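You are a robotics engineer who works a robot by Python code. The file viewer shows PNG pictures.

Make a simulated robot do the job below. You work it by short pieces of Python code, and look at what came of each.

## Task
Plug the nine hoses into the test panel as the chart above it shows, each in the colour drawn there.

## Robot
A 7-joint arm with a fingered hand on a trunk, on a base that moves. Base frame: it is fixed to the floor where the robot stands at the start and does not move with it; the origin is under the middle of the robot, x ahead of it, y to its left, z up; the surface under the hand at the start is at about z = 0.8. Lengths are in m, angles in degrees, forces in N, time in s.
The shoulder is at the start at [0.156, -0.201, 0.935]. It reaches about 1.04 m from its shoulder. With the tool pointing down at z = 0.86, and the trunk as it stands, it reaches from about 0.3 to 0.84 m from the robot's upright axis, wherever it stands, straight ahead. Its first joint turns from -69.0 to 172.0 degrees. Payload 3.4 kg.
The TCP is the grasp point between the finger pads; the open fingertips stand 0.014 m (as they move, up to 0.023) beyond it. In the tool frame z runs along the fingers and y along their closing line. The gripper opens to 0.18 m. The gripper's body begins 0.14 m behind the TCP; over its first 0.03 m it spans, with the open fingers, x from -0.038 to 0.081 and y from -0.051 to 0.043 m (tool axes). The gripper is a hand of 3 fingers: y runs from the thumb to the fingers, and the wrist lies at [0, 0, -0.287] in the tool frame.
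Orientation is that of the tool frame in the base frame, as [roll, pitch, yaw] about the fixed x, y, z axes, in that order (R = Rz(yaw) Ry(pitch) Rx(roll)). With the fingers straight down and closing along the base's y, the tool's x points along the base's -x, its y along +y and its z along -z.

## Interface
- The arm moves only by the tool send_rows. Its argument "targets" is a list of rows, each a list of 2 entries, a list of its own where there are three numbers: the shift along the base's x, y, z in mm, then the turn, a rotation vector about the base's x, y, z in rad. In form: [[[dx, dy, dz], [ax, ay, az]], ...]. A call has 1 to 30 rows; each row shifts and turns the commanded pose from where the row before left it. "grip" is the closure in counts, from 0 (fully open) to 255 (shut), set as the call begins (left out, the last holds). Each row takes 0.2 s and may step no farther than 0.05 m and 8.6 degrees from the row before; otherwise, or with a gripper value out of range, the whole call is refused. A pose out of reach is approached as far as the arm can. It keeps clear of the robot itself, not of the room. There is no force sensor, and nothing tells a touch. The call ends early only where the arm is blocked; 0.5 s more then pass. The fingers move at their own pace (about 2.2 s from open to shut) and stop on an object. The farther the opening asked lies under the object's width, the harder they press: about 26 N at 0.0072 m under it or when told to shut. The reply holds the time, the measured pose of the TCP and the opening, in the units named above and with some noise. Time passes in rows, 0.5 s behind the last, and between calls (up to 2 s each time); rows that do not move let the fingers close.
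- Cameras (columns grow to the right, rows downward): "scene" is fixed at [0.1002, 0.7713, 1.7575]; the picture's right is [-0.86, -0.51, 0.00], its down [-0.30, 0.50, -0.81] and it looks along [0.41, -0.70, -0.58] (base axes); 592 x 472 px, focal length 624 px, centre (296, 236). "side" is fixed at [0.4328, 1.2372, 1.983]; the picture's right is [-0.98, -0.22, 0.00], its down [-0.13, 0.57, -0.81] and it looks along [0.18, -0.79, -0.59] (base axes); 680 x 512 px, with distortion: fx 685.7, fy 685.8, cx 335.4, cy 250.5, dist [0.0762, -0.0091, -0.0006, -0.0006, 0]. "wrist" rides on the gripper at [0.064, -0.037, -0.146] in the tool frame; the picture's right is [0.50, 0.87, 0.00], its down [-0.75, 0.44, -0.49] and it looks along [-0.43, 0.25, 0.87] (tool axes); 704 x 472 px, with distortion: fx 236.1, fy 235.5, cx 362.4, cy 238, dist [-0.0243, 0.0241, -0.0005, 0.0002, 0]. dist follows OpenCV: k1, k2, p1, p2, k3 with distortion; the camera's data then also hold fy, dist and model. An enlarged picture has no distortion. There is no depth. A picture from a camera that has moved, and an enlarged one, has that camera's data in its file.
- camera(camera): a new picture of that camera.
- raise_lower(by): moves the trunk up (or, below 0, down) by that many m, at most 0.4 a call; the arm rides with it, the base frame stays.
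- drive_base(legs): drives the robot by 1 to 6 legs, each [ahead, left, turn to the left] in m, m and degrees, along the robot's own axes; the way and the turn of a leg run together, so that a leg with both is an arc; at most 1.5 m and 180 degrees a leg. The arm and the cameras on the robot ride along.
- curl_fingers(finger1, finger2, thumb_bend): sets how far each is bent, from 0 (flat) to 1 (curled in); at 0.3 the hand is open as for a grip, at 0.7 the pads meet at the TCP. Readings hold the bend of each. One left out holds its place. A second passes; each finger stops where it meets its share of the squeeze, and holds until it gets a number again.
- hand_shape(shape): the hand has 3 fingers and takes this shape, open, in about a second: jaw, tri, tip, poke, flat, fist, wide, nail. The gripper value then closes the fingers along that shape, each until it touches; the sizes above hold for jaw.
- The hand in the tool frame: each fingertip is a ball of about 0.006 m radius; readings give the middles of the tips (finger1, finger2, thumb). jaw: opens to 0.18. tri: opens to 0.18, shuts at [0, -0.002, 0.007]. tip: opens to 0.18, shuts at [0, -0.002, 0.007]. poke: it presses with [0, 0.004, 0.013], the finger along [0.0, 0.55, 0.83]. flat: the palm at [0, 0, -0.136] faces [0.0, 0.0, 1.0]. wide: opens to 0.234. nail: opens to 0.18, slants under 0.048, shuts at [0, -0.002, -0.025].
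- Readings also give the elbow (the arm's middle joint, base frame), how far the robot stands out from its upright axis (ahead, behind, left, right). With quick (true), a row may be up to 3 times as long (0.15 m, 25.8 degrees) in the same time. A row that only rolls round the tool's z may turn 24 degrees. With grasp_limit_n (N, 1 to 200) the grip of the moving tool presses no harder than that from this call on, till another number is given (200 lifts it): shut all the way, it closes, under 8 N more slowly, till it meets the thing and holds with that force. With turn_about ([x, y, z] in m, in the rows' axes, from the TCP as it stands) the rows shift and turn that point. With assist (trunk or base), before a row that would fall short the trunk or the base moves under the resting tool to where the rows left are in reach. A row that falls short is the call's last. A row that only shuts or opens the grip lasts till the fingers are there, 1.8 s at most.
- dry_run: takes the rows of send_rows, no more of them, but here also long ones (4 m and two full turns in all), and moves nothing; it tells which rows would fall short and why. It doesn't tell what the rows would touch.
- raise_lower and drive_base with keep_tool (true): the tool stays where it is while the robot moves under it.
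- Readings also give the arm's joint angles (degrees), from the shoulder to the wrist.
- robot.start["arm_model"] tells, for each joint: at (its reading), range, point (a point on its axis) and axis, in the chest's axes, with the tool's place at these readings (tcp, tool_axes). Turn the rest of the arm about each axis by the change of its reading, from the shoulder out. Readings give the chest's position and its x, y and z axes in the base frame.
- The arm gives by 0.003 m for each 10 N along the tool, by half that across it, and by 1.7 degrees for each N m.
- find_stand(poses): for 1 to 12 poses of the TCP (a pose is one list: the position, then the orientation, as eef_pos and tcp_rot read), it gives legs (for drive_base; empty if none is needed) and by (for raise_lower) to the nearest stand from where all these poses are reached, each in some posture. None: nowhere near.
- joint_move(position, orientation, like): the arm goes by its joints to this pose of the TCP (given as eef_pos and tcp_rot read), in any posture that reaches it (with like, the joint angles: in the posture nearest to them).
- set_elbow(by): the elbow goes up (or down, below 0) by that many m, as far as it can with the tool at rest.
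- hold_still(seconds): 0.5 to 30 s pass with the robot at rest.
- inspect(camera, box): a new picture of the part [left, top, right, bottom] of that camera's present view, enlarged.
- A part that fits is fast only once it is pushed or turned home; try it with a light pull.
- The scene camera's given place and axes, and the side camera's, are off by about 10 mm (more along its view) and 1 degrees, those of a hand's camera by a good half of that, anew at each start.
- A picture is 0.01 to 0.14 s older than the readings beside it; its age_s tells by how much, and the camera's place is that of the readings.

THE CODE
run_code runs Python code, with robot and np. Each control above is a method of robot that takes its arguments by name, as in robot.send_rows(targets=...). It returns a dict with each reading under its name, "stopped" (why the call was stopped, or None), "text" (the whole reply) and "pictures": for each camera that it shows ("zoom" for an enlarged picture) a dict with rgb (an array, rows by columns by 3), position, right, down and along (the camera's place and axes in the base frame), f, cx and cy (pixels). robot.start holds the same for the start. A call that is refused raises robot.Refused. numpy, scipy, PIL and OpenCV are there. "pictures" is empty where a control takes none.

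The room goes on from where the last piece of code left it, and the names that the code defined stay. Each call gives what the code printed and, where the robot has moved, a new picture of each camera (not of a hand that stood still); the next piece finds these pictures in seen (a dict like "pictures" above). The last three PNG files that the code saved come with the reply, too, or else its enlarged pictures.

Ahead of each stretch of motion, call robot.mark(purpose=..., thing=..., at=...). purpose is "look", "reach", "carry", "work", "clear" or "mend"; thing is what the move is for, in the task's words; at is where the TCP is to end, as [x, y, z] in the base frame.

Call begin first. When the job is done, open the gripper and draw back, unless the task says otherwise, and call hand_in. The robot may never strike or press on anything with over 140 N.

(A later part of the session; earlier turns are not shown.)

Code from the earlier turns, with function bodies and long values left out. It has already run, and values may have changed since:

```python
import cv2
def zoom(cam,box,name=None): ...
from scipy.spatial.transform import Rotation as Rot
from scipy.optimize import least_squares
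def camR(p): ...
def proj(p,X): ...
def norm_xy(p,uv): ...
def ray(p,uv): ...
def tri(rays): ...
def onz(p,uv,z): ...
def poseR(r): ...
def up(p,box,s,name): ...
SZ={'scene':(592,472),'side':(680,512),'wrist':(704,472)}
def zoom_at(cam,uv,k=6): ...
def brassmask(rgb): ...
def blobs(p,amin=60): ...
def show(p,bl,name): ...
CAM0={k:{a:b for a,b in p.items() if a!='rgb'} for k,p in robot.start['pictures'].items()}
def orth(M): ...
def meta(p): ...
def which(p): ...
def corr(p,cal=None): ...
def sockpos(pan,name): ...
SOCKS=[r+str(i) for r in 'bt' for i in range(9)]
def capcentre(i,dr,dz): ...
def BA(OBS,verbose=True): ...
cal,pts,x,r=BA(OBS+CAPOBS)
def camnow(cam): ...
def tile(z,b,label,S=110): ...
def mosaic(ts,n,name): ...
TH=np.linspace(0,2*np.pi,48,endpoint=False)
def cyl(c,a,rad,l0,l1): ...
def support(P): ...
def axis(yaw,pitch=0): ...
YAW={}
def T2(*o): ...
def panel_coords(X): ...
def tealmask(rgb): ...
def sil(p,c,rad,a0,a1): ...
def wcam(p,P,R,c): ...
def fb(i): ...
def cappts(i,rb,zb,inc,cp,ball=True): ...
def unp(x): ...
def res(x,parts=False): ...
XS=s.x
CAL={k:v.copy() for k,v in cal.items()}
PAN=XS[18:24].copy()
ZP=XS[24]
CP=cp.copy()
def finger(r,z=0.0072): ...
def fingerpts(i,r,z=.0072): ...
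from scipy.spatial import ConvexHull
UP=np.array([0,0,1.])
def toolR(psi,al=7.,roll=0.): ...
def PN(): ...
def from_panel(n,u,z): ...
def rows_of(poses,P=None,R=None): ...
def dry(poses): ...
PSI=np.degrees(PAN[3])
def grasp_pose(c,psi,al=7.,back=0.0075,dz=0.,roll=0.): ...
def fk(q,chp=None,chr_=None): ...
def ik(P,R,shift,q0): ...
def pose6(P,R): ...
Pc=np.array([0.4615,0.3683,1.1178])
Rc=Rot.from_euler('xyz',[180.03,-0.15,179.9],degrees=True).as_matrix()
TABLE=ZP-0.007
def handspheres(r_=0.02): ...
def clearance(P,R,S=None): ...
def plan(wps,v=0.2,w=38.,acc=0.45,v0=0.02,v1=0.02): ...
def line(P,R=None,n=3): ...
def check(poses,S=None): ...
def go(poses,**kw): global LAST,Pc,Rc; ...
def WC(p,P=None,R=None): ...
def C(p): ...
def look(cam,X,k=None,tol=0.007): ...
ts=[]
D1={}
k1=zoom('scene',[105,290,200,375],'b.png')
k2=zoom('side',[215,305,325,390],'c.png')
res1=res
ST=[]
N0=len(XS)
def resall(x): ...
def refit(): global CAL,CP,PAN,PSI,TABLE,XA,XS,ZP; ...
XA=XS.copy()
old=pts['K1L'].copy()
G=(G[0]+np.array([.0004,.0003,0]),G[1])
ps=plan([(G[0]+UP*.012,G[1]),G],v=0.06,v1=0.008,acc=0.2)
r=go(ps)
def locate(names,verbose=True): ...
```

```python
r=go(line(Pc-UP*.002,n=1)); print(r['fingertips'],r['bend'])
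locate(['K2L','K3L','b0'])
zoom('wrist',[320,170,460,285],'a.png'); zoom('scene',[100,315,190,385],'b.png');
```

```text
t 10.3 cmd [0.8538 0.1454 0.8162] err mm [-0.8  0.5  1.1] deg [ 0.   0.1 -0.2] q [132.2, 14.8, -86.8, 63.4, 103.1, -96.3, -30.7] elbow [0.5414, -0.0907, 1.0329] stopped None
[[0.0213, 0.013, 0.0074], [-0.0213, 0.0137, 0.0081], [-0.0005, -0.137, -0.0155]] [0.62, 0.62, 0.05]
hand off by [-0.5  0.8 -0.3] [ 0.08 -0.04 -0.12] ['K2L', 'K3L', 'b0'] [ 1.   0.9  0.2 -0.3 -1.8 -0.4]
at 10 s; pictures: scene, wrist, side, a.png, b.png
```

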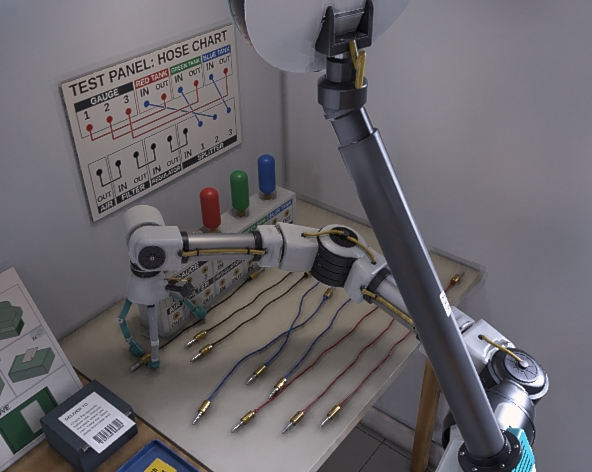

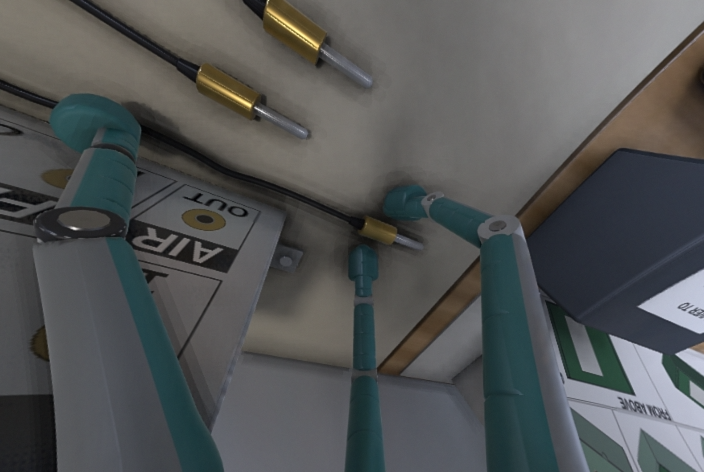

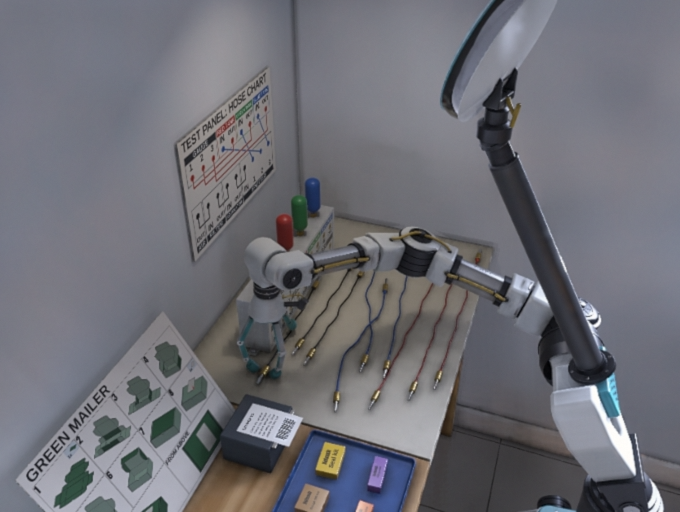

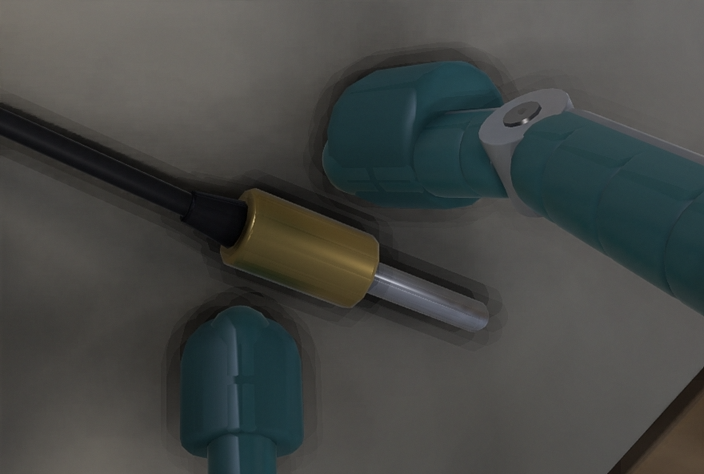

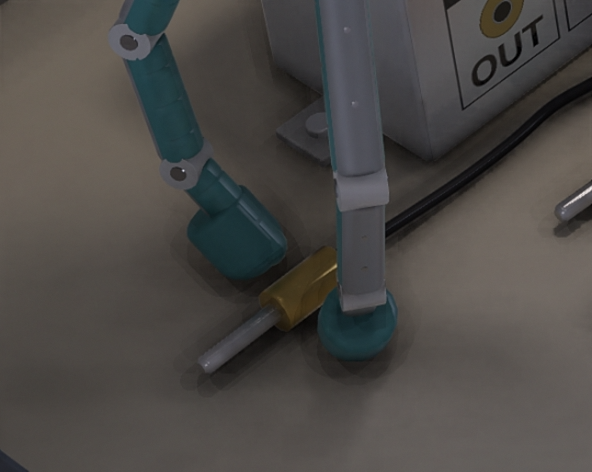

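```python
r=go(line(Pc-UP*.002,n=1)); print(r['fingertips'],r['bend'])
Pt,Rt=locate(['K2L','K3L','b0'])
zoom('wrist',[320,170,460,285],'a.png'); zoom('scene',[100,315,190,385],'b.png'); zoom('side',[220,330,320,400],'c.png');
```

```text
t 10.8 cmd [0.8538 0.1454 0.8142] err mm [ 0.6 -1.  -0.1] deg [ 0.   0.1 -0.2] q [132.1, 14.9, -86.8, 63.6, 103.0, -96.1, -30.7] elbow [0.5441, -0.0901, 1.0298] stopped None
[[0.0213, 0.013, 0.0074], [-0.0213, 0.0137, 0.0081], [-0.0005, -0.137, -0.0155]] [0.62, 0.62, 0.05]
hand off by [-0.5  0.5 -0.5] [ 0.08 -0.04 -0.09] ['K2L', 'K3L', 'b0'] [ 1.3  1.1  0.1 -0.4 -1.7 -0.4]
at 11 s; pictures: scene, wrist, side, a.png, b.png, c.png
```

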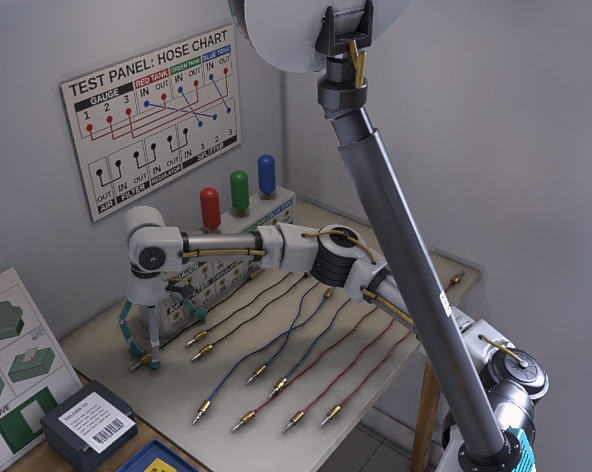

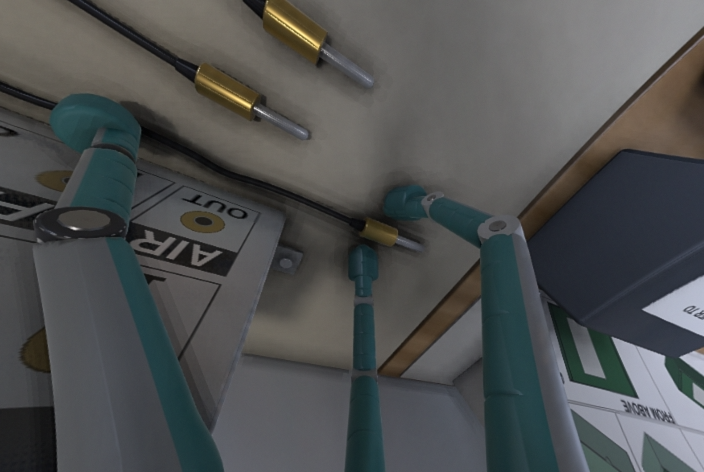

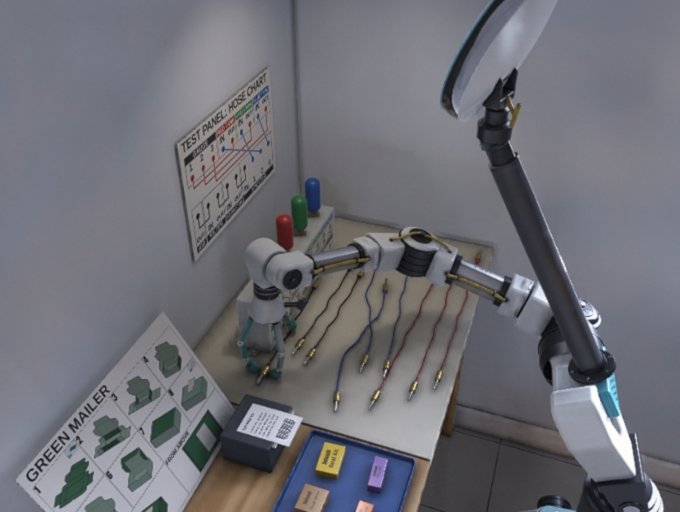

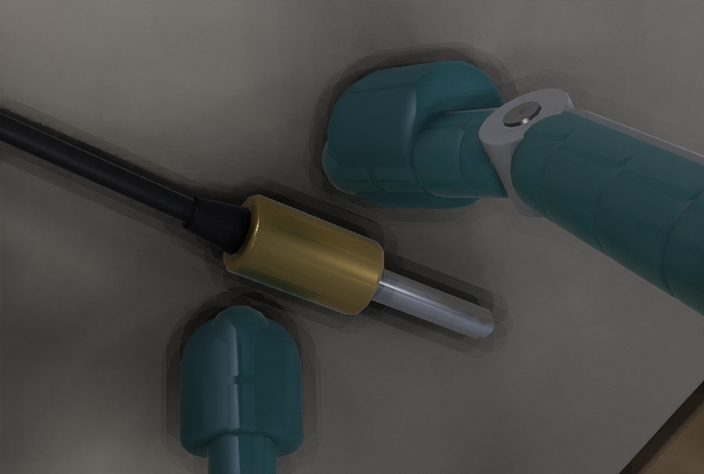

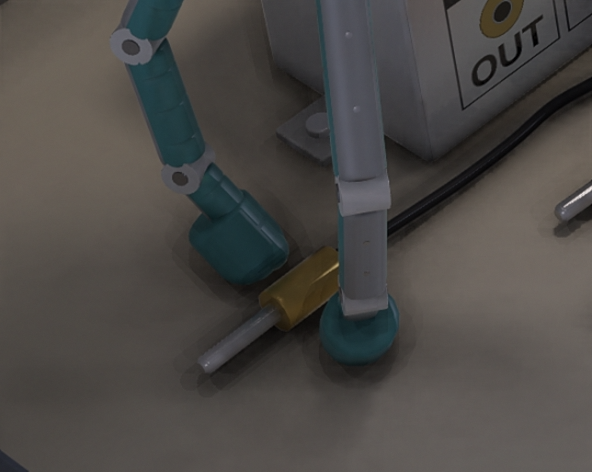

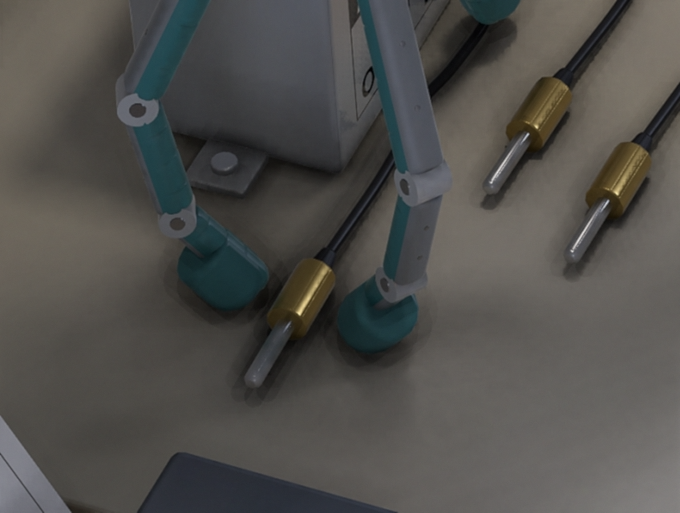

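```python
r=robot.curl_fingers(finger1=0.70,finger2=0.70); print(r['text'])
Pt,Rt=locate(['K2L','K3L','b0'])
zoom('wrist',[330,185,450,275],'a.png'); zoom('scene',[100,315,190,385],'b.png'); zoom('side',[220,330,320,400],'c.png');
```

```text
time_s: 11.9
eef_pos: [0.8546, 0.1451, 0.8159]
tcp_rot: [172.8, -0.1, 171.2]
gripper_width: 0.1287
shape: fingers
bend: [0.67, 0.67, 0.05]
fingertips: [[0.011, 0.0033, 0.0105], [-0.0106, 0.0039, 0.0097], [-0.0005, -0.137, -0.0155]]
joint angles: [132.1, 14.8, -86.7, 63.4, 103.0, -96.2, -30.8]
elbow: [0.5421, -0.0894, 1.03]
trunk travel left (down, up): [-0.05, 0.492]
robot x, y, heading: [0.0146, 0.1784, -0.2]
stands out: [0.894, 0.266, 0.264, 0.346]
chest position: [0.1645, 0.1758, 0.9414]
chest axes: [[0.8831, 0.0009, -0.4691], [0.0003, 1.0, 0.0025], [0.4691, -0.0023, 0.8831]]
hand off by [-0.5  0.8  1. ] [ 0.07 -0.04 -0.11] ['K2L', 'K3L', 'b0'] [ 1.1  1.   0.2 -0.4 -2.1 -0.4]
at 12 s; pictures: scene, wrist, side, a.png, b.png, c.png
```

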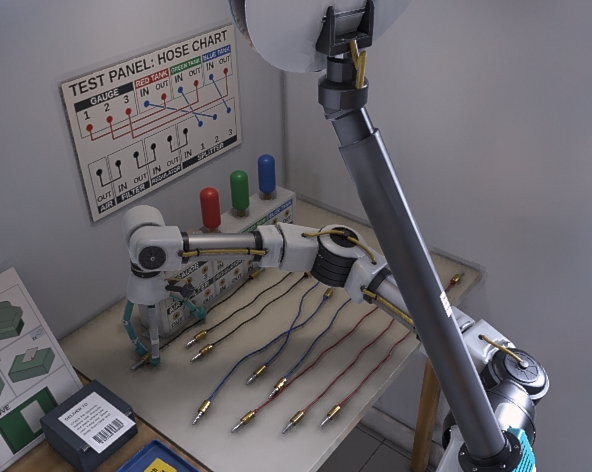

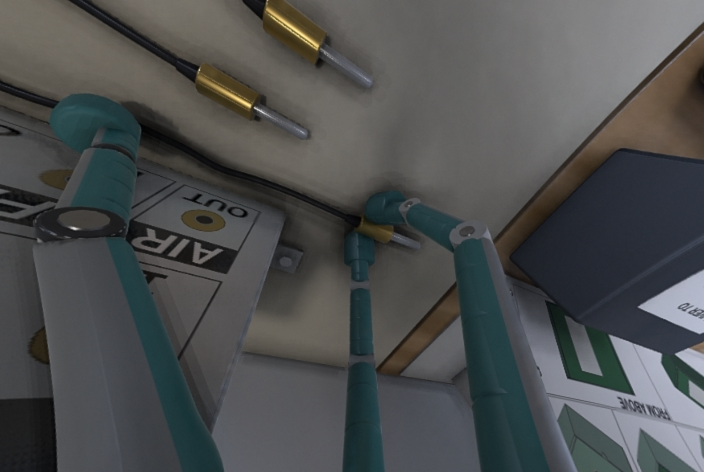

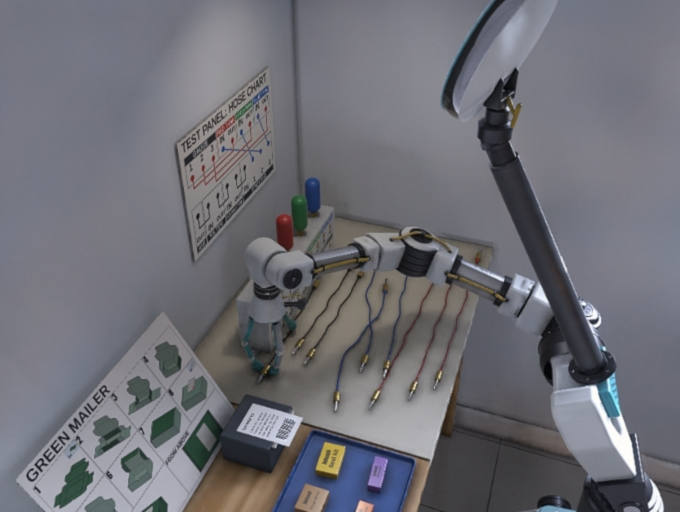

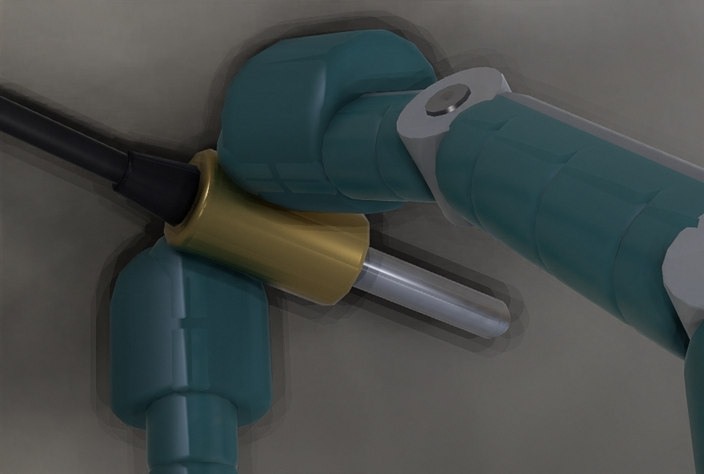

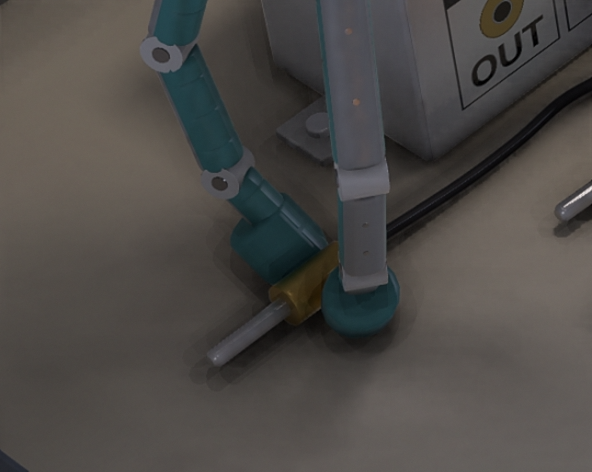

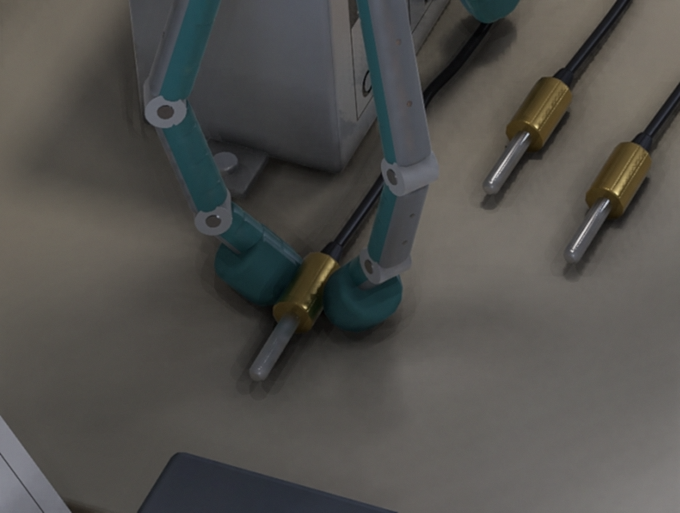

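```python
from scipy.ndimage import map_coordinates
DIM=dict(rb=0.0069,hl=0.0124,rp=0.0029,tip=0.0430)
T96=np.linspace(0,2*np.pi,72,endpoint=False)
def rev(prof): return np.array([[s,r_*np.cos(t),r_*np.sin(t)] for s,r_ in prof for t in T96])
def models(D):
    e=.0009; q=np.linspace(0,np.pi/2,4)
    body=rev([(sg*(D['hl']-e+e*np.sin(t)),D['rb']-e+e*np.cos(t)) for sg in(-1,1) for t in q])
    pin=rev([(D['hl'],D['rp'])]+[(D['tip']-D['rp']+D['rp']*np.sin(t),D['rp']*np.cos(t)+1e-5) for t in np.linspace(0,np.pi/2,7)])
    boot=rev([(-D['hl'],.0045),(-.024,.003)]); return body,pin,boot
def frame(v):
    a=axis(v[3],v[4]); u=np.cross(UP,a); u/=np.linalg.norm(u); return np.c_[a,u,np.cross(a,u)]
def contour(q,v,M,step):
    uv=proj(q,M@frame(v).T+v[:3]); h=ConvexHull(uv).vertices; A=uv[h]; B=np.roll(A,-1,0); MA=M[h]; MB=np.roll(MA,-1,0)
    L=np.linalg.norm(B-A,axis=1); cs=np.r_[0,np.cumsum(L)]; s=np.arange(step/2,cs[-1],step); i=np.searchsorted(cs,s)-1; t=((s-cs[i])/L[i])[:,None]
    d=(B-A)[i]/L[i][:,None]; return MA[i]*(1-t)+MB[i]*t,A[i]*(1-t)+B[i]*t,np.c_[d[:,1],-d[:,0]],A.astype(np.float32)
def prep(z):
    a=cv2.GaussianBlur(z['rgb'].astype(np.float32),(0,0),0.9); R,G,B=a[...,0],a[...,1],a[...,2]
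    return dict(br=np.clip((np.minimum(R,1.35*G)-B)/(R+B+20),0,.4),lg=np.log(a+12),teal=cv2.distanceTransform(1-cv2.morphologyEx(tealmask(z['rgb']),cv2.MORPH_OPEN,np.ones((3,3),np.uint8)),cv2.DIST_L2,3))
def edges(z,q,F,v,rng,usepin=True,hide=None):
    body,pin,boot=models(DIM); d=(v[:3]-q['position'])@q['along']; ppm=q['f']/d; step=max(3,ppm*.0008); n=max(2.5,rng*ppm); off=np.arange(-n-1,n+1.01,.5); out=[]
    cb=contour(q,v,body,step); cp_=contour(q,v,pin,step); co=contour(q,v,boot,step); H,W=F['br'].shape
    for kind,(M,uv,nr,_),others in(('b',cb,(cp_[3],co[3])),('p',cp_,(cb[3],))):
        if kind=='p' and not usepin: continue
        for m,u,nn in zip(M,uv,nr):
            if not(n+2<u[0]<W-n-3 and n+2<u[1]<H-n-3): continue
            if any(cv2.pointPolygonTest(o,(float(u[0]),float(u[1])),True)>-ppm*.0008 for o in others): continue
            if hide is not None and hide(m@frame(v).T+v[:3]): continue
            S=u+off[:,None]*nn; cc=[S[:,1],S[:,0]]
            if kind=='b':
                pr=map_coordinates(F['br'],cc,order=1); g=(pr[:-4]-pr[4:])/.03
            else:
                pr=np.array([map_coordinates(F['lg'][...,k],cc,order=1) for k in range(3)]); df=pr[:,:-4]-pr[:,4:]
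                g=(np.minimum(np.abs(df.mean(0)),.25)+4*np.abs(df[0]-df[2]))/.06
            o=off[2:-2]; j=np.argmax(g*np.exp(-.5*(o/n)**2))
            if g[j]<1 or j in(0,len(o)-1): continue
            e=u+o[j]*nn
            if F['teal'][int(e[1]),int(e[0])]<max(4,ppm*.0009) or F['teal'][int(u[1]),int(u[0])]<1: continue
            out.append((m,e,nn,kind))
    return out,ppm
def fitplug(zs,v0,prior=(.01,.01,.01,.3,.3),rngs=(.004,.002,.0012,.0007,.0005),Cf=None,hide=None):
    Cf=Cf or C; Fs=[prep(z) for z in zs]; qs=[Cf(z) for z in zs]; v=np.array(v0,float)
    for it,rng in enumerate(rngs):
        E=[edges(z,q,F,v,rng,it>0 or len(rngs)<5,hide) for z,q,F in zip(zs,qs,Fs)]
        A=[(q,np.array([e[0] for e in es]),np.array([e[1] for e in es]),np.array([e[2] for e in es]),ppm) for (es,ppm),q in zip(E,qs) if es]
        def f(x): return np.concatenate([((proj(q,M@frame(x).T+x[:3])-e)*nn).sum(1)/ppm/(.00015 if ppm>5000 else .0003) for q,M,e,nn,ppm in A]+[3*(x-v0)/np.array(prior)])
        s=least_squares(f,v,loss='cauchy',x_scale=[.001]*3+[.03]*2); v=s.x
    return v,E,qs
def overlay(zs,qs,v,E=None,name='a.png',S=420,extra=None,half=.042):
    ts=[]
    for i,(z,q) in enumerate(zip(zs,qs)):
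        ctr=v[:3]+axis(v[3],v[4])*.013; ppm=q['f']/((ctr-q['position'])@q['along']); c=proj(q,ctr)[0]; k=S/(2*half*ppm)
        Mx=np.array([[k,0,S/2-k*c[0]],[0,k,S/2-k*c[1]]]); im=cv2.warpAffine(z['rgb'],Mx,(S,S),flags=cv2.INTER_CUBIC); im=np.clip(255*(im/255.)**.75,0,255).astype(np.uint8)
        T=lambda u:np.round((np.array(u)*k+Mx[:,2])*16).astype(np.int32)
        for M in models(DIM)[:2]:
            for u in contour(q,v,M,5/k)[1]: cv2.circle(im,tuple(map(int,T(u))),8,(0,255,0),-1,cv2.LINE_AA,4)
        if extra is not None:
            for X in extra: cv2.circle(im,tuple(map(int,T(proj(q,X)[0]))),24,(255,0,255),-1,cv2.LINE_AA,4)
        ts.append(im)
    mosaic(ts,len(ts),name)
def views(X,cams=('wrist','scene','side')):
    zs=[]
    for cam in cams:
        p=C(CAM0[cam]); d=(X-p['position'])@p['along']; uv=proj(p,X)[0]
        zs.append(zoom_at(cam,uv,6 if cam!='wrist' else float(np.clip(d*34,2.5,6))))
    return zs
for n,fn in(('K2L','a'),('K1L','b')):
    v0=np.r_[pts[n],YAW[n],0]; zs=views(pts[n]+axis(YAW[n])*.013)
    v,E,qs=fitplug(zs,v0,Cf=lambda p:WC(p,Pt,Rt) if which(p)=='wrist' else corr(p)); print(n,v[:3].round(4),np.degrees(v[3:]).round(1),[len(e[0]) for e in E]); overlay(zs,qs,v,E,fn+'.png')
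print('in hand',((v[:3]-Pt)@Rt).round(4),(axis(v[3],v[4])@Rt).round(3))
```

```text
K2L [0.8002 0.0537 0.8085] [80.6  0. ] [162, 104, 79]
K1L [0.8535 0.157  0.8093] [81.9 -2.3] [78, 67, 51]
in hand [0.0014 0.0099 0.0072] [0.009 0.987 0.163]
at 12 s; pictures: a.png, b.png
```

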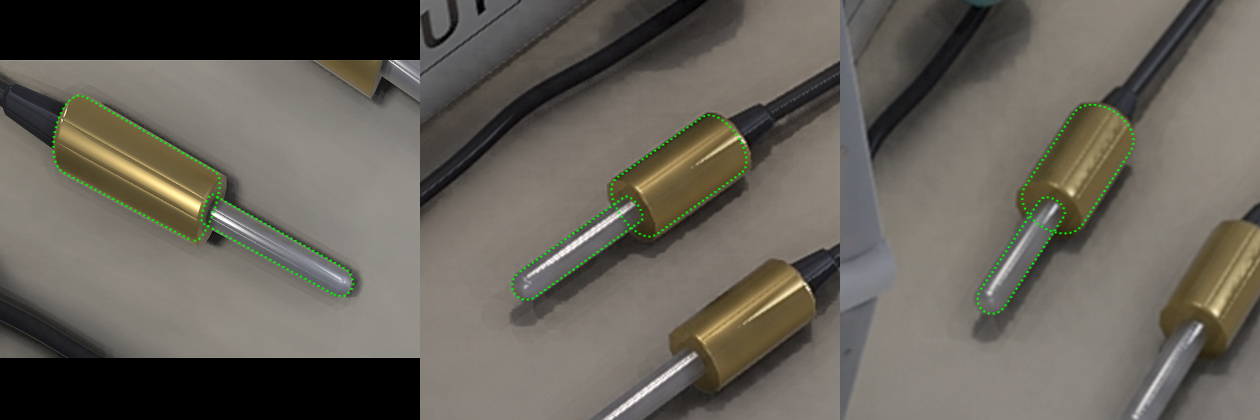

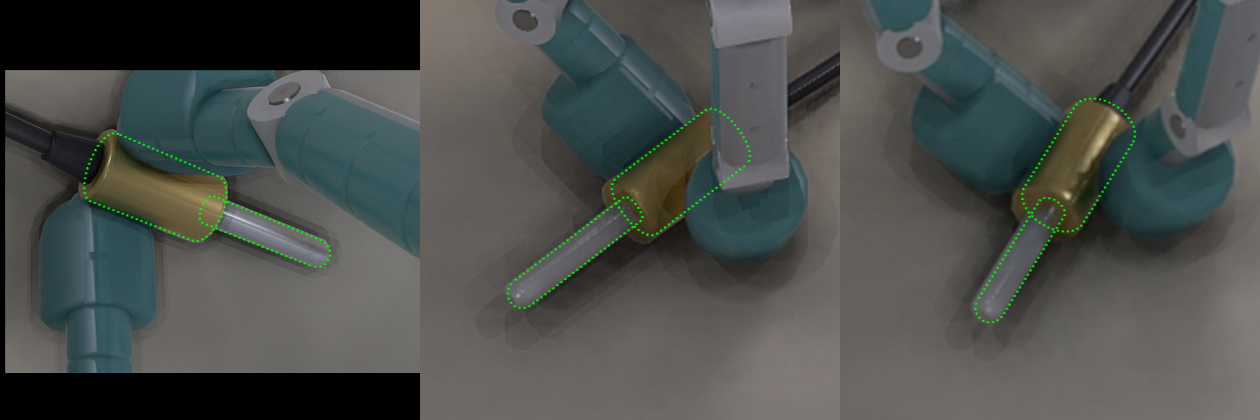

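```python
CfT=lambda p:WC(p,Pt,Rt) if which(p)=='wrist' else corr(p)
DIM.update(hl=0.013,tip=0.0425,rb=0.007,rp=0.003)
for n in('K2L','K3L'):
    zs=views(pts[n]+axis(YAW[n])*.013)
    v,E,qs=fitplug(zs,np.r_[pts[n],YAW[n],0],Cf=CfT)
    es=[edges(z,q,prep(z),v,.001) for z,q in zip(zs,qs)]
    def f(x):
        out=[]
        for k,((e,ppm),q) in enumerate(zip(es,qs)):
            M=np.array([a[0] for a in e]).copy(); b=np.array([a[3]=='b' for a in e])
            M[b,0]*=x[5]; M[b,1:]*=x[6]; M[~b,0]=DIM['hl']+(M[~b,0]-DIM['hl'])*x[7]; M[~b,1:]*=x[8]
            out.append(((proj(q,M@frame(x).T+x[:3])+(x[7+2*k:9+2*k] if k else 0)-np.array([a[1] for a in e]))*np.array([a[2] for a in e])).sum(1)/ppm/.00015)
        return np.concatenate(out+[x[9:]/.5])
    s=least_squares(f,np.r_[v,1,1,1,1,0,0,0,0],loss='cauchy',x_scale=[.001]*3+[.03]*6+[1]*4); x=s.x
    print(n,x[:3].round(4),np.degrees(x[3:5]).round(1),'hl',DIM['hl']*x[5],'rb',DIM['rb']*x[6],'tip',DIM['hl']+(DIM['tip']-DIM['hl'])*x[7],'rp',DIM['rp']*x[8],x[9:].round(1))
overlay(zs,qs,v,E,'a.png')
zs=views(pts['K1L']+axis(YAW['K1L'])*.013)
v,E,qs=fitplug(zs,np.r_[pts['K1L'],YAW['K1L'],0],Cf=CfT); print(v[:3].round(4),np.degrees(v[3:]).round(1)); overlay(zs,qs,v,E,'b.png')
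print('in hand',((v[:3]-Pt)@Rt).round(4),(axis(v[3],v[4])@Rt).round(3))
```

```text
K2L [0.8003 0.0542 0.8086] [80.2 -0.7] hl 0.012921349820642088 rb 0.006948839416866179 tip 0.04216522081298348 rp 0.0031312782420463334 [ 0.7 -0.1 -0.3  0.1]
K3L [0.7643 0.0795 0.8111] [80.8 -0.7] hl 0.013035311371864268 rb 0.006905894943797001 tip 0.0424894649100019 rp 0.0031194851290116217 [1.7 7.1 0.7 6.2]
[0.8543 0.157  0.8076] [83.5  0.7]
in hand [0.0006 0.0098 0.0088] [0.036 0.993 0.112]
at 12 s; pictures: a.png, b.png
```

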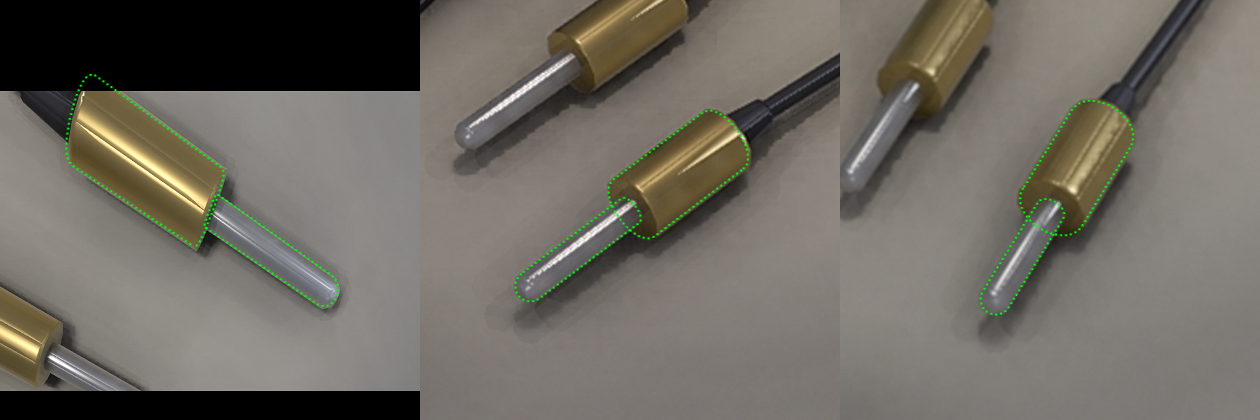

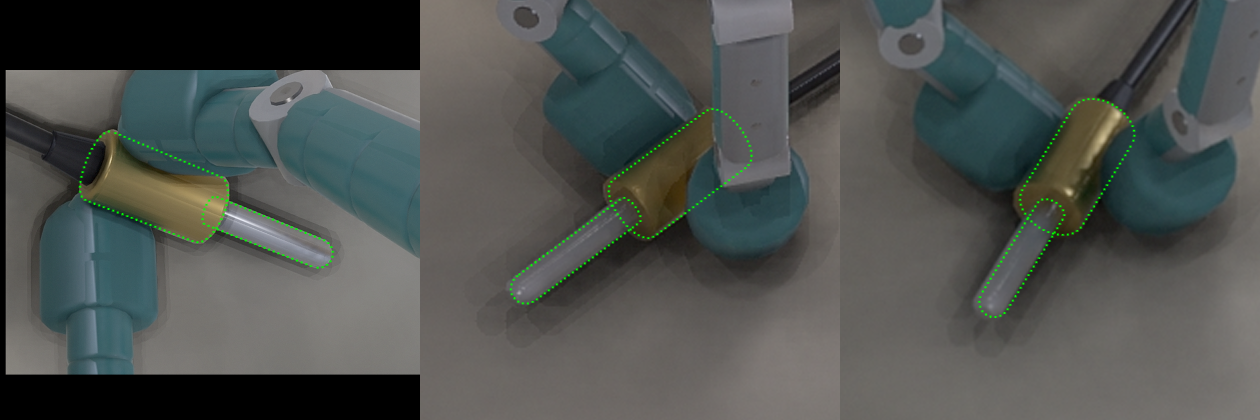

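```python
DIM.update(hl=0.013,tip=0.0423,rb=0.007,rp=0.0031)
INH=(np.array([0.0006,0.0098,0.0088]),np.array([0.02,0.993,0.115]))
H=from_panel(-0.255,0.06,0.975)
robot.mark(purpose='carry',thing='black hose plug',at=H.round(3).tolist())
ps=plan([(Pc+np.array([-.002,0,.02]),Rc),(from_panel(-0.09,-0.07,0.90),toolR(78)),(from_panel(-0.20,-0.005,0.96),toolR(66)),(H,toolR(55))],v=0.16,v0=0.015,acc=0.25)
if check(ps): r=go(ps); print(r['fingertips'])
zoom('side',[240,200,460,400],'a.png'); zoom('scene',[170,190,390,370],'b.png');
```

```text
rows 15 min clearance panel 0.0028 (row 0) table 0.0044
every row is in reach
t 15.9 cmd [0.5986 0.0261 0.975 ] err mm [ 0.3 -1.1 -0.5] deg [0.2 0.1 0.2] q [153.0, 47.1, -78.8, 111.8, 126.4, -106.3, 19.3] elbow [0.4029, -0.2821, 1.1059] stopped None
[[0.0106, 0.0042, 0.0099], [-0.0112, 0.006, 0.0109], [-0.0005, -0.137, -0.0155]]
at 16 s; pictures: scene, wrist, side, a.png, b.png
```

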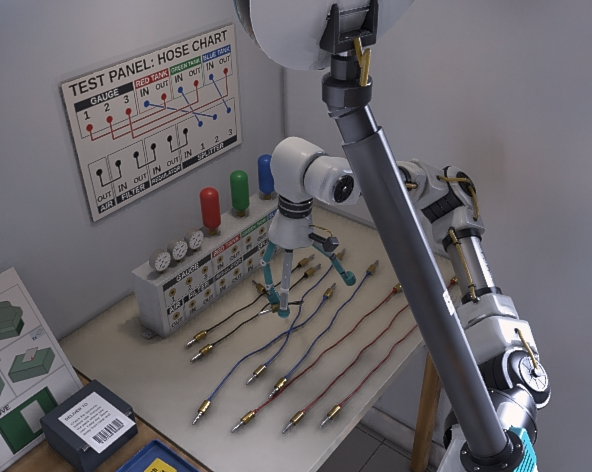

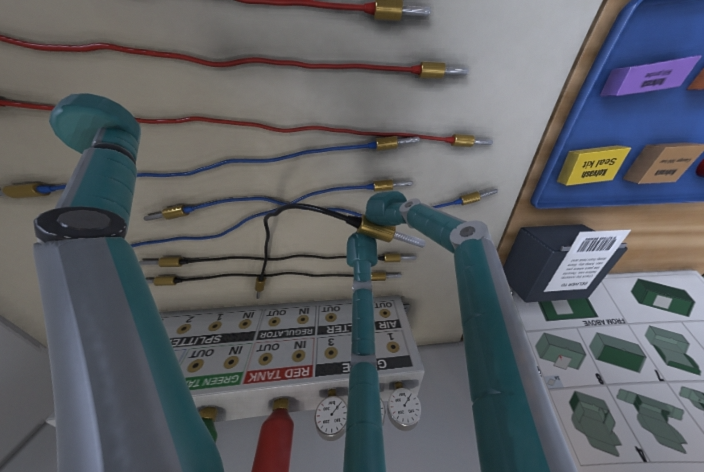

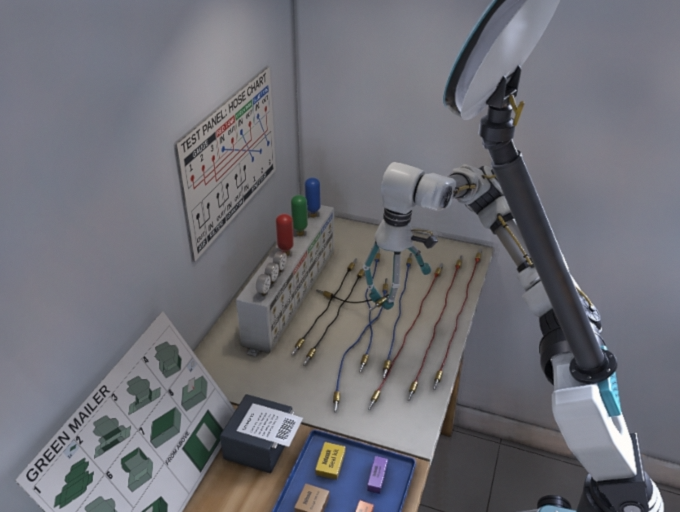

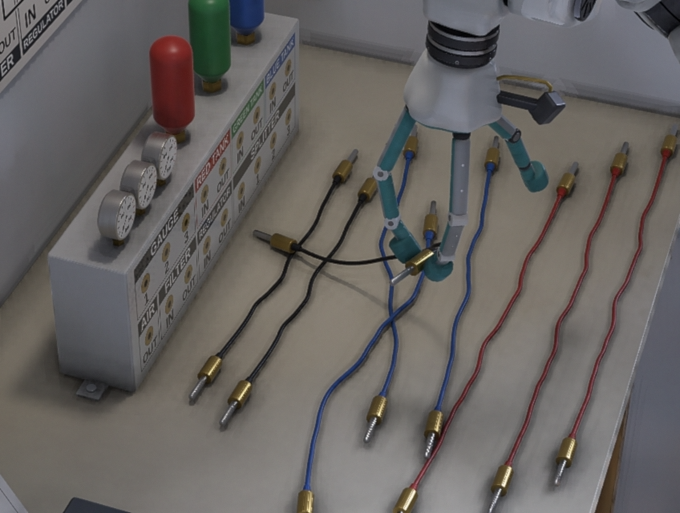

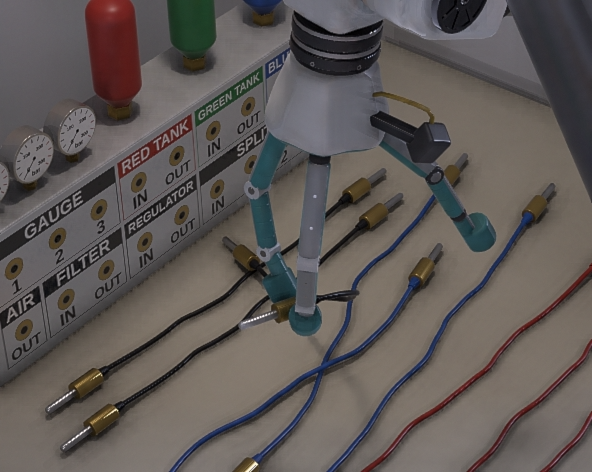

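```python
def ang2(a): return np.arctan2(a[1],a[0]),np.arcsin(a[2]/np.linalg.norm(a))
def held(name='a.png',Cf=None,P=None,R=None,extra=None,cams=('wrist','scene','side')):
    P=Pc if P is None else P; R=Rc if R is None else R
    c=P+R@INH[0]; a=R@INH[1]; zs=views(c+a*.013,cams)
    v,E,qs=fitplug(zs,np.r_[c,ang2(a)],Cf=Cf); overlay(zs,qs,v,E,name,extra=extra)
    ih=((v[:3]-P)@R,axis(v[3],v[4])@R); print('held',v[:3].round(4),np.degrees(v[3:]).round(1),[len(e[0]) for e in E],'in hand',(ih[0]*1000).round(1),ih[1].round(3)); return v,ih
ts=[]; o_=[]
for n in SOCKS+['K2L','K3L','B1L','B2L','B3L','R1L','R2L','B1R','K2R','K3R']:
    o=look('wrist',pts[n],tol=.005)
    if o: ts.append(tile(*o,n,S=130)); o_.append((n,o)); print(n,(o[1]['e']*1000).round(1),end='; ')
mosaic(ts,8,'b.png'); print()
v,ih=held()
X=from_panel(-.05,.19,ZP); o=look('side',X,tol=.04); X=onz(corr(o[0]),o[1]['c'],ZP); zs=views(X)
v,E,qs=fitplug(zs,np.r_[X,np.radians(-25),0],rngs=(.005,.004,.003,.002,.0012,.0007,.0005)); overlay(zs,qs,v,E,'c.png'); print('K1R',v[:3].round(4),panel_coords(v[:3]).round(3),np.degrees(v[3:]).round(1))
```

```text
b0 [-0.3  2.1]; b2 [-0.3  1.8]; b3 [-0.5  1.6]; b4 [-0.5  1.6]; b5 [-0.8  1.3]; b6 [-0.9  1.2]; b7 [-1.2  1.1]; t0 [-0.2  1.9]; t2 [-0.3  1.8]; t3 [-0.4  1.7]; t4 [-0.5  1.6]; t5 [-0.8  1.5]; t6 [-1.1  1.4]; K2L [1.4 1.7]; K3L [1.2 1.7]; B1L [1.1 1.8]; B2L [1.5 1.4]; B3L [1.7 1.4]; R1L [1.1 2.1]; R2L [2.1 1.7]; B1R [0.2 0.4]; K2R [-0.7  0.7]; K3R [-0.6  0.6]; 
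held [0.6051 0.0372 0.9664] [61.3  1.6] [78, 72, 53] in hand [ 0.9 11.7 10.1] [0.11  0.989 0.094]
K1R [ 0.7769 -0.1476  0.8087] [-0.058  0.212 -0.033] [-26.3  -8.9]
at 16 s; pictures: b.png, a.png, c.png
```

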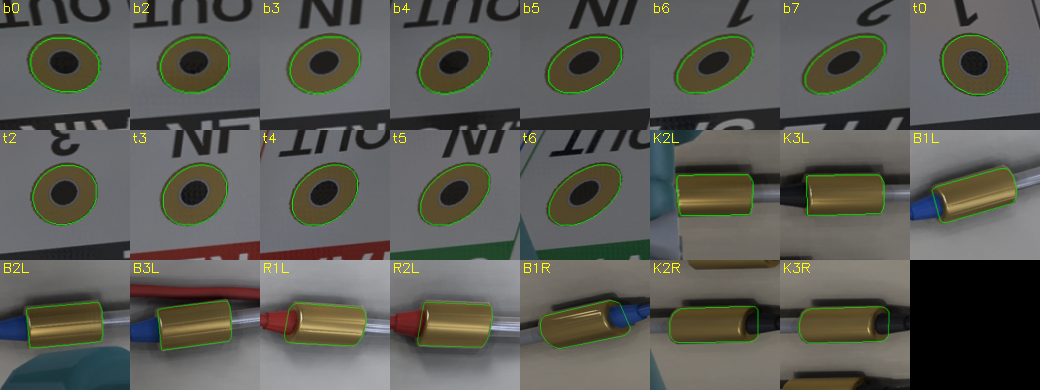

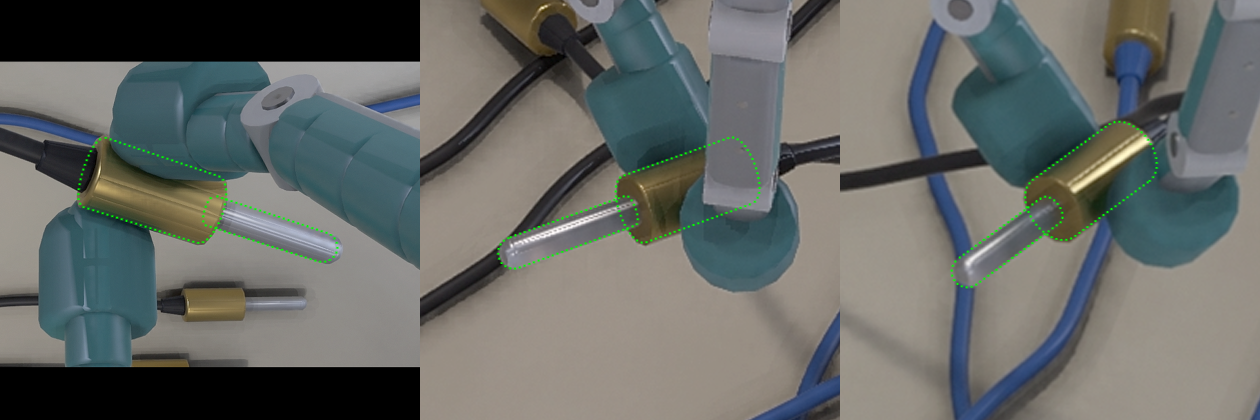

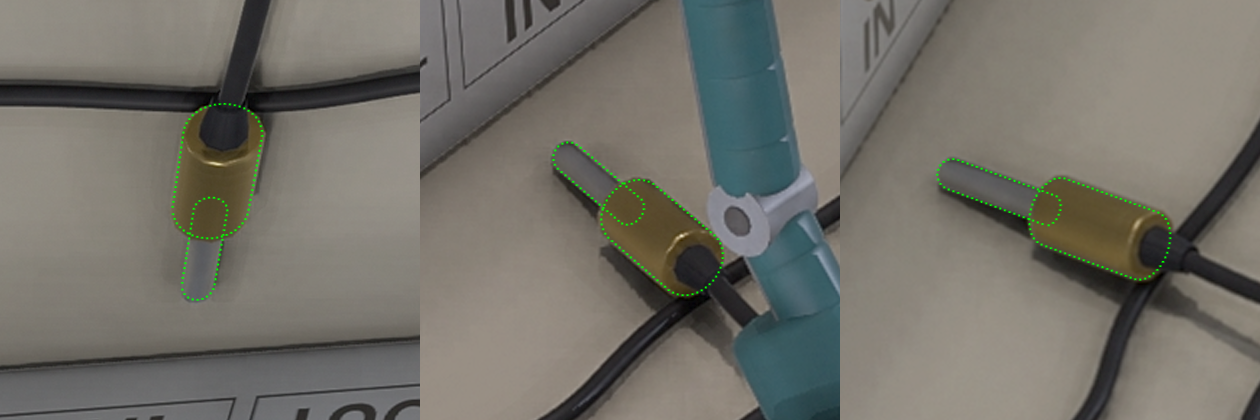

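```python
def hullc(uv):
    M=cv2.moments(cv2.convexHull(uv.astype(np.float32))); return np.array([M['m10'],M['m01']])/M['m00']
def ringpts(X,rad=0.0095):
    N,U=PN(); return X+rad*(np.outer(np.cos(TH),U)+np.outer(np.sin(TH),UP))
def unbias(n,q,c):
    M=ringpts(pts[n]) if n in SOCKS else models(DIM)[0]@frame(np.r_[pts[n],YAW[n],0]).T+pts[n]
    return c-(hullc(proj(q,M))-proj(q,pts[n])[0])
ST[0]['obs']=[(n,p,unbias(n,WC(p,ST[0]['P'],ST[0]['R']),uv),s) for n,p,uv,s in ST[0]['obs']]
ST.append(dict(P=Pc.copy(),R=Rc.copy(),disc=[],obs=[(n,meta(o[0]),unbias(n,WC(o[0]),o[1]['c']),0.00015 if n in SOCKS else 0.0004) for n,o in o_ if n[0] not in'K']))
pts.update(refit())
F=axis(np.radians(-26))
r=go(plan([(Pc-F*.024+UP*.012,Rc)],v=.06,acc=.2)); print(r['fingertips'])
X=from_panel(-.085,.203,ZP); o=look('side',X,tol=.04); X=onz(corr(o[0]),o[1]['c'],ZP); zs=views(X)
v,E,qs=fitplug(zs,np.r_[X,np.radians(-25),-.1],rngs=(.005,.004,.003,.002,.0012,.0007,.0005)); overlay(zs,qs,v,E,'c.png',half=.055); print('K1R',v[:3].round(4),panel_coords(v[:3]).round(3),np.degrees(v[3:]).round(1))
```

```text
scene [-5.3  3.5 -1.7] [ 0.65 -0.98  0.07]
side [-0.3  2.4 -4.4] [ 0.26 -0.43 -0.3 ]
wrist [ 0.9 -0.9 -3.1] [ 0.08 -0.23  1.  ]
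panel [ 0.859   0.056   0.8417 -0.1165  0.0481  0.066 ] [0.0008 0.0008 0.0009 0.002  0.0001 0.0002] zp 0.8073 cap [ 11.7   5.5 -19.8   5.2   3.    8.3   6.5]
stations [0.3 0.3 0.3] [(array([-0.4, -0.6,  0.3]), array([ 0.11, -0.01, -0.07])), (array([-0.8, -0.7, -0.9]), array([0.  , 0.03, 0.17]))]
[-0.5 -0.8  0.4  0.9 -0.1 -0.6 -0.5 -1.2  0.4 -0.1 -0.1 -0.3  0.1  0.1
  0.4 -0.  -0.1  0.9  0.1 -0.7 -0.4  0.8  0.4  0.3  0.1 -0.3 -1.  -0.8
 -1.2  0.   0.3  1.5  1.  -0.2 -0.3 -0.4  0.2 -0.1 -0.1 -0.6  0.3  0.2
 -0.3  0.1  0.4 -0.1  0.2  1.2 -0.4  0.2 -0.4  0.2 -0.4  0.2  0.1  0.1
  0.4 -0.2 -0.2  0.5 -0.7  0.1 -0.7  0.1  0.2 -0.1 -0.9 -0.1 -0.3 -0. ]
t 17.3 cmd [0.577  0.0367 0.987 ] err mm [1.1 1.2 0.3] deg [-0.   0.1  0.2] q [154.4, 46.5, -78.0, 113.2, 129.0, -106.2, 22.1] elbow [0.3972, -0.2827, 1.1188] stopped None
[[-0.0119, -0.0022, 0.0012], [0.0072, 0.0083, 0.0051], [-0.0005, -0.137, -0.0155]]
K1R [ 0.7825 -0.1436  0.8064] [-0.053  0.207 -0.035] [-35.4  -0.8]
at 18 s; pictures: scene, wrist, side, c.png
```

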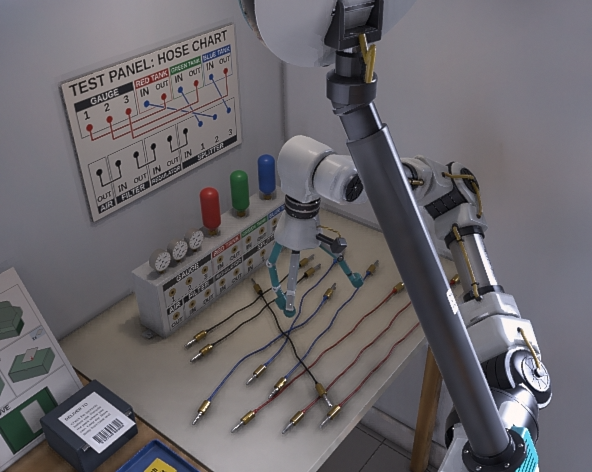

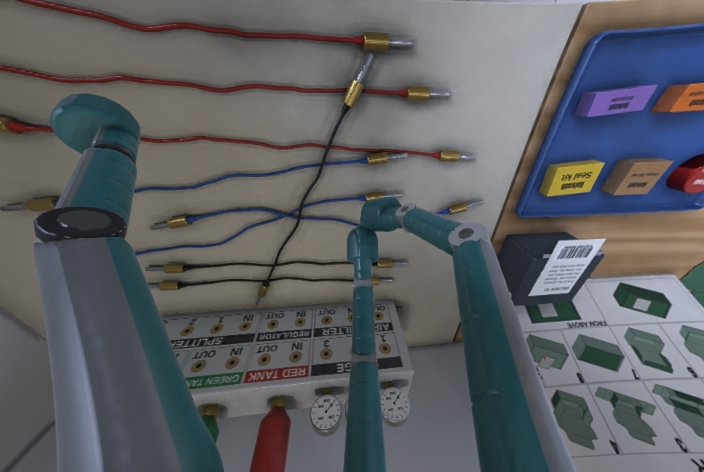

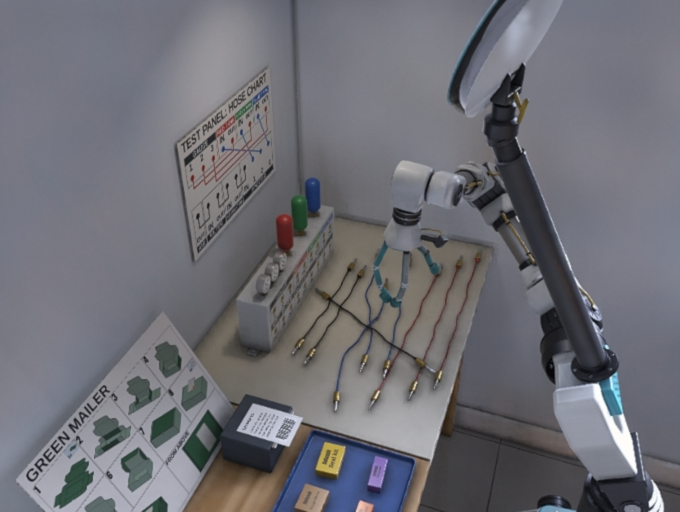

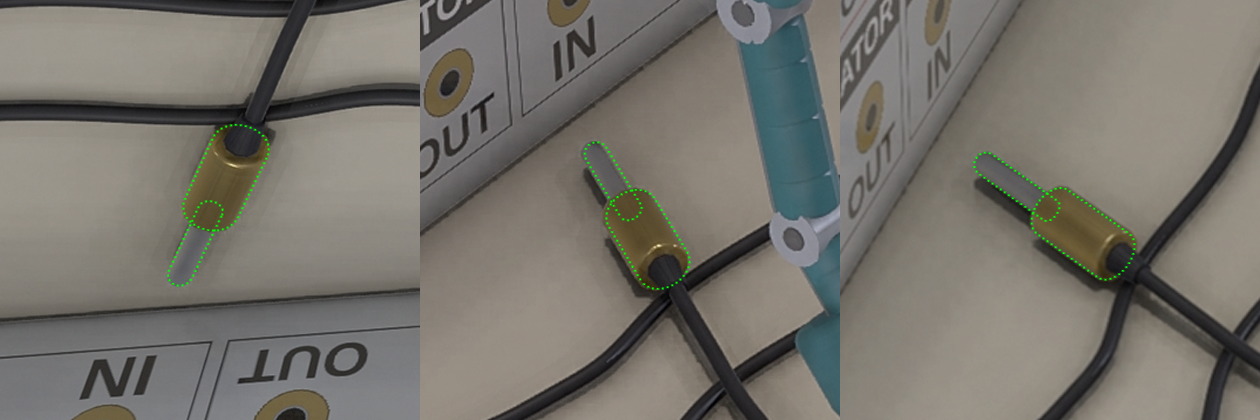

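```python
pts['K1R']=v[:3].copy(); YAW['K1R']=v[3]
def grasp_pose(c,psi,al=7.,back=0.0075,dz=0.,roll=0.):
    "ball line on the plug's axis, 'back' behind the body's middle"
    R=toolR(psi,al,roll); F=axis(np.radians(psi))
    return c-F*back+UP*(0.0007+dz)-R@np.array([0,0.0073,0.0075]),R
G=grasp_pose(np.r_[pts['K1R'][:2],ZP],np.degrees(YAW['K1R']))
robot.mark(purpose='mend',thing='black hose plug',at=G[0].round(3).tolist())
r=robot.curl_fingers(finger1=0.635,finger2=0.635); print(r['fingertips'],r['bend'])
ps=plan([(G[0]+np.array([-.035,.025,.07]),toolR(-25)),(G[0]+UP*.022,G[1])],w=40)
if check(ps): r=go(ps,grasp_limit_n=8); print(r['fingertips'])
zs=views(pts['K1R']+axis(YAW['K1R'])*.01)
v,E,qs=fitplug(zs,np.r_[pts['K1R'],YAW['K1R'],0]); overlay(zs,qs,v,E,'a.png',half=.05); print(v[:3].round(4),np.degrees(v[3:]).round(1))
```

```text
[[0.019, 0.0114, 0.0072], [-0.019, 0.0105, 0.0076], [-0.0005, -0.137, -0.0155]] [0.63, 0.63, 0.05]
rows 14 min clearance panel 0.0130 (row 13) table 0.0189
every row is in reach
t 22.1 cmd [ 0.7697 -0.1346  0.8365] err mm [ 1.6  0.3 -0. ] deg [-0.  -0.   0.2] q [146.4, 48.8, -102.2, 95.2, 102.0, -96.8, 79.9] elbow [0.4236, -0.2908, 1.0627] stopped None
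[[0.019, 0.0114, 0.0072], [-0.019, 0.0105, 0.0076], [-0.0005, -0.137, -0.0155]]
[ 0.78   -0.1407  0.8087] [-35.1  -0.1]
at 22 s; pictures: scene, wrist, side, a.png
```

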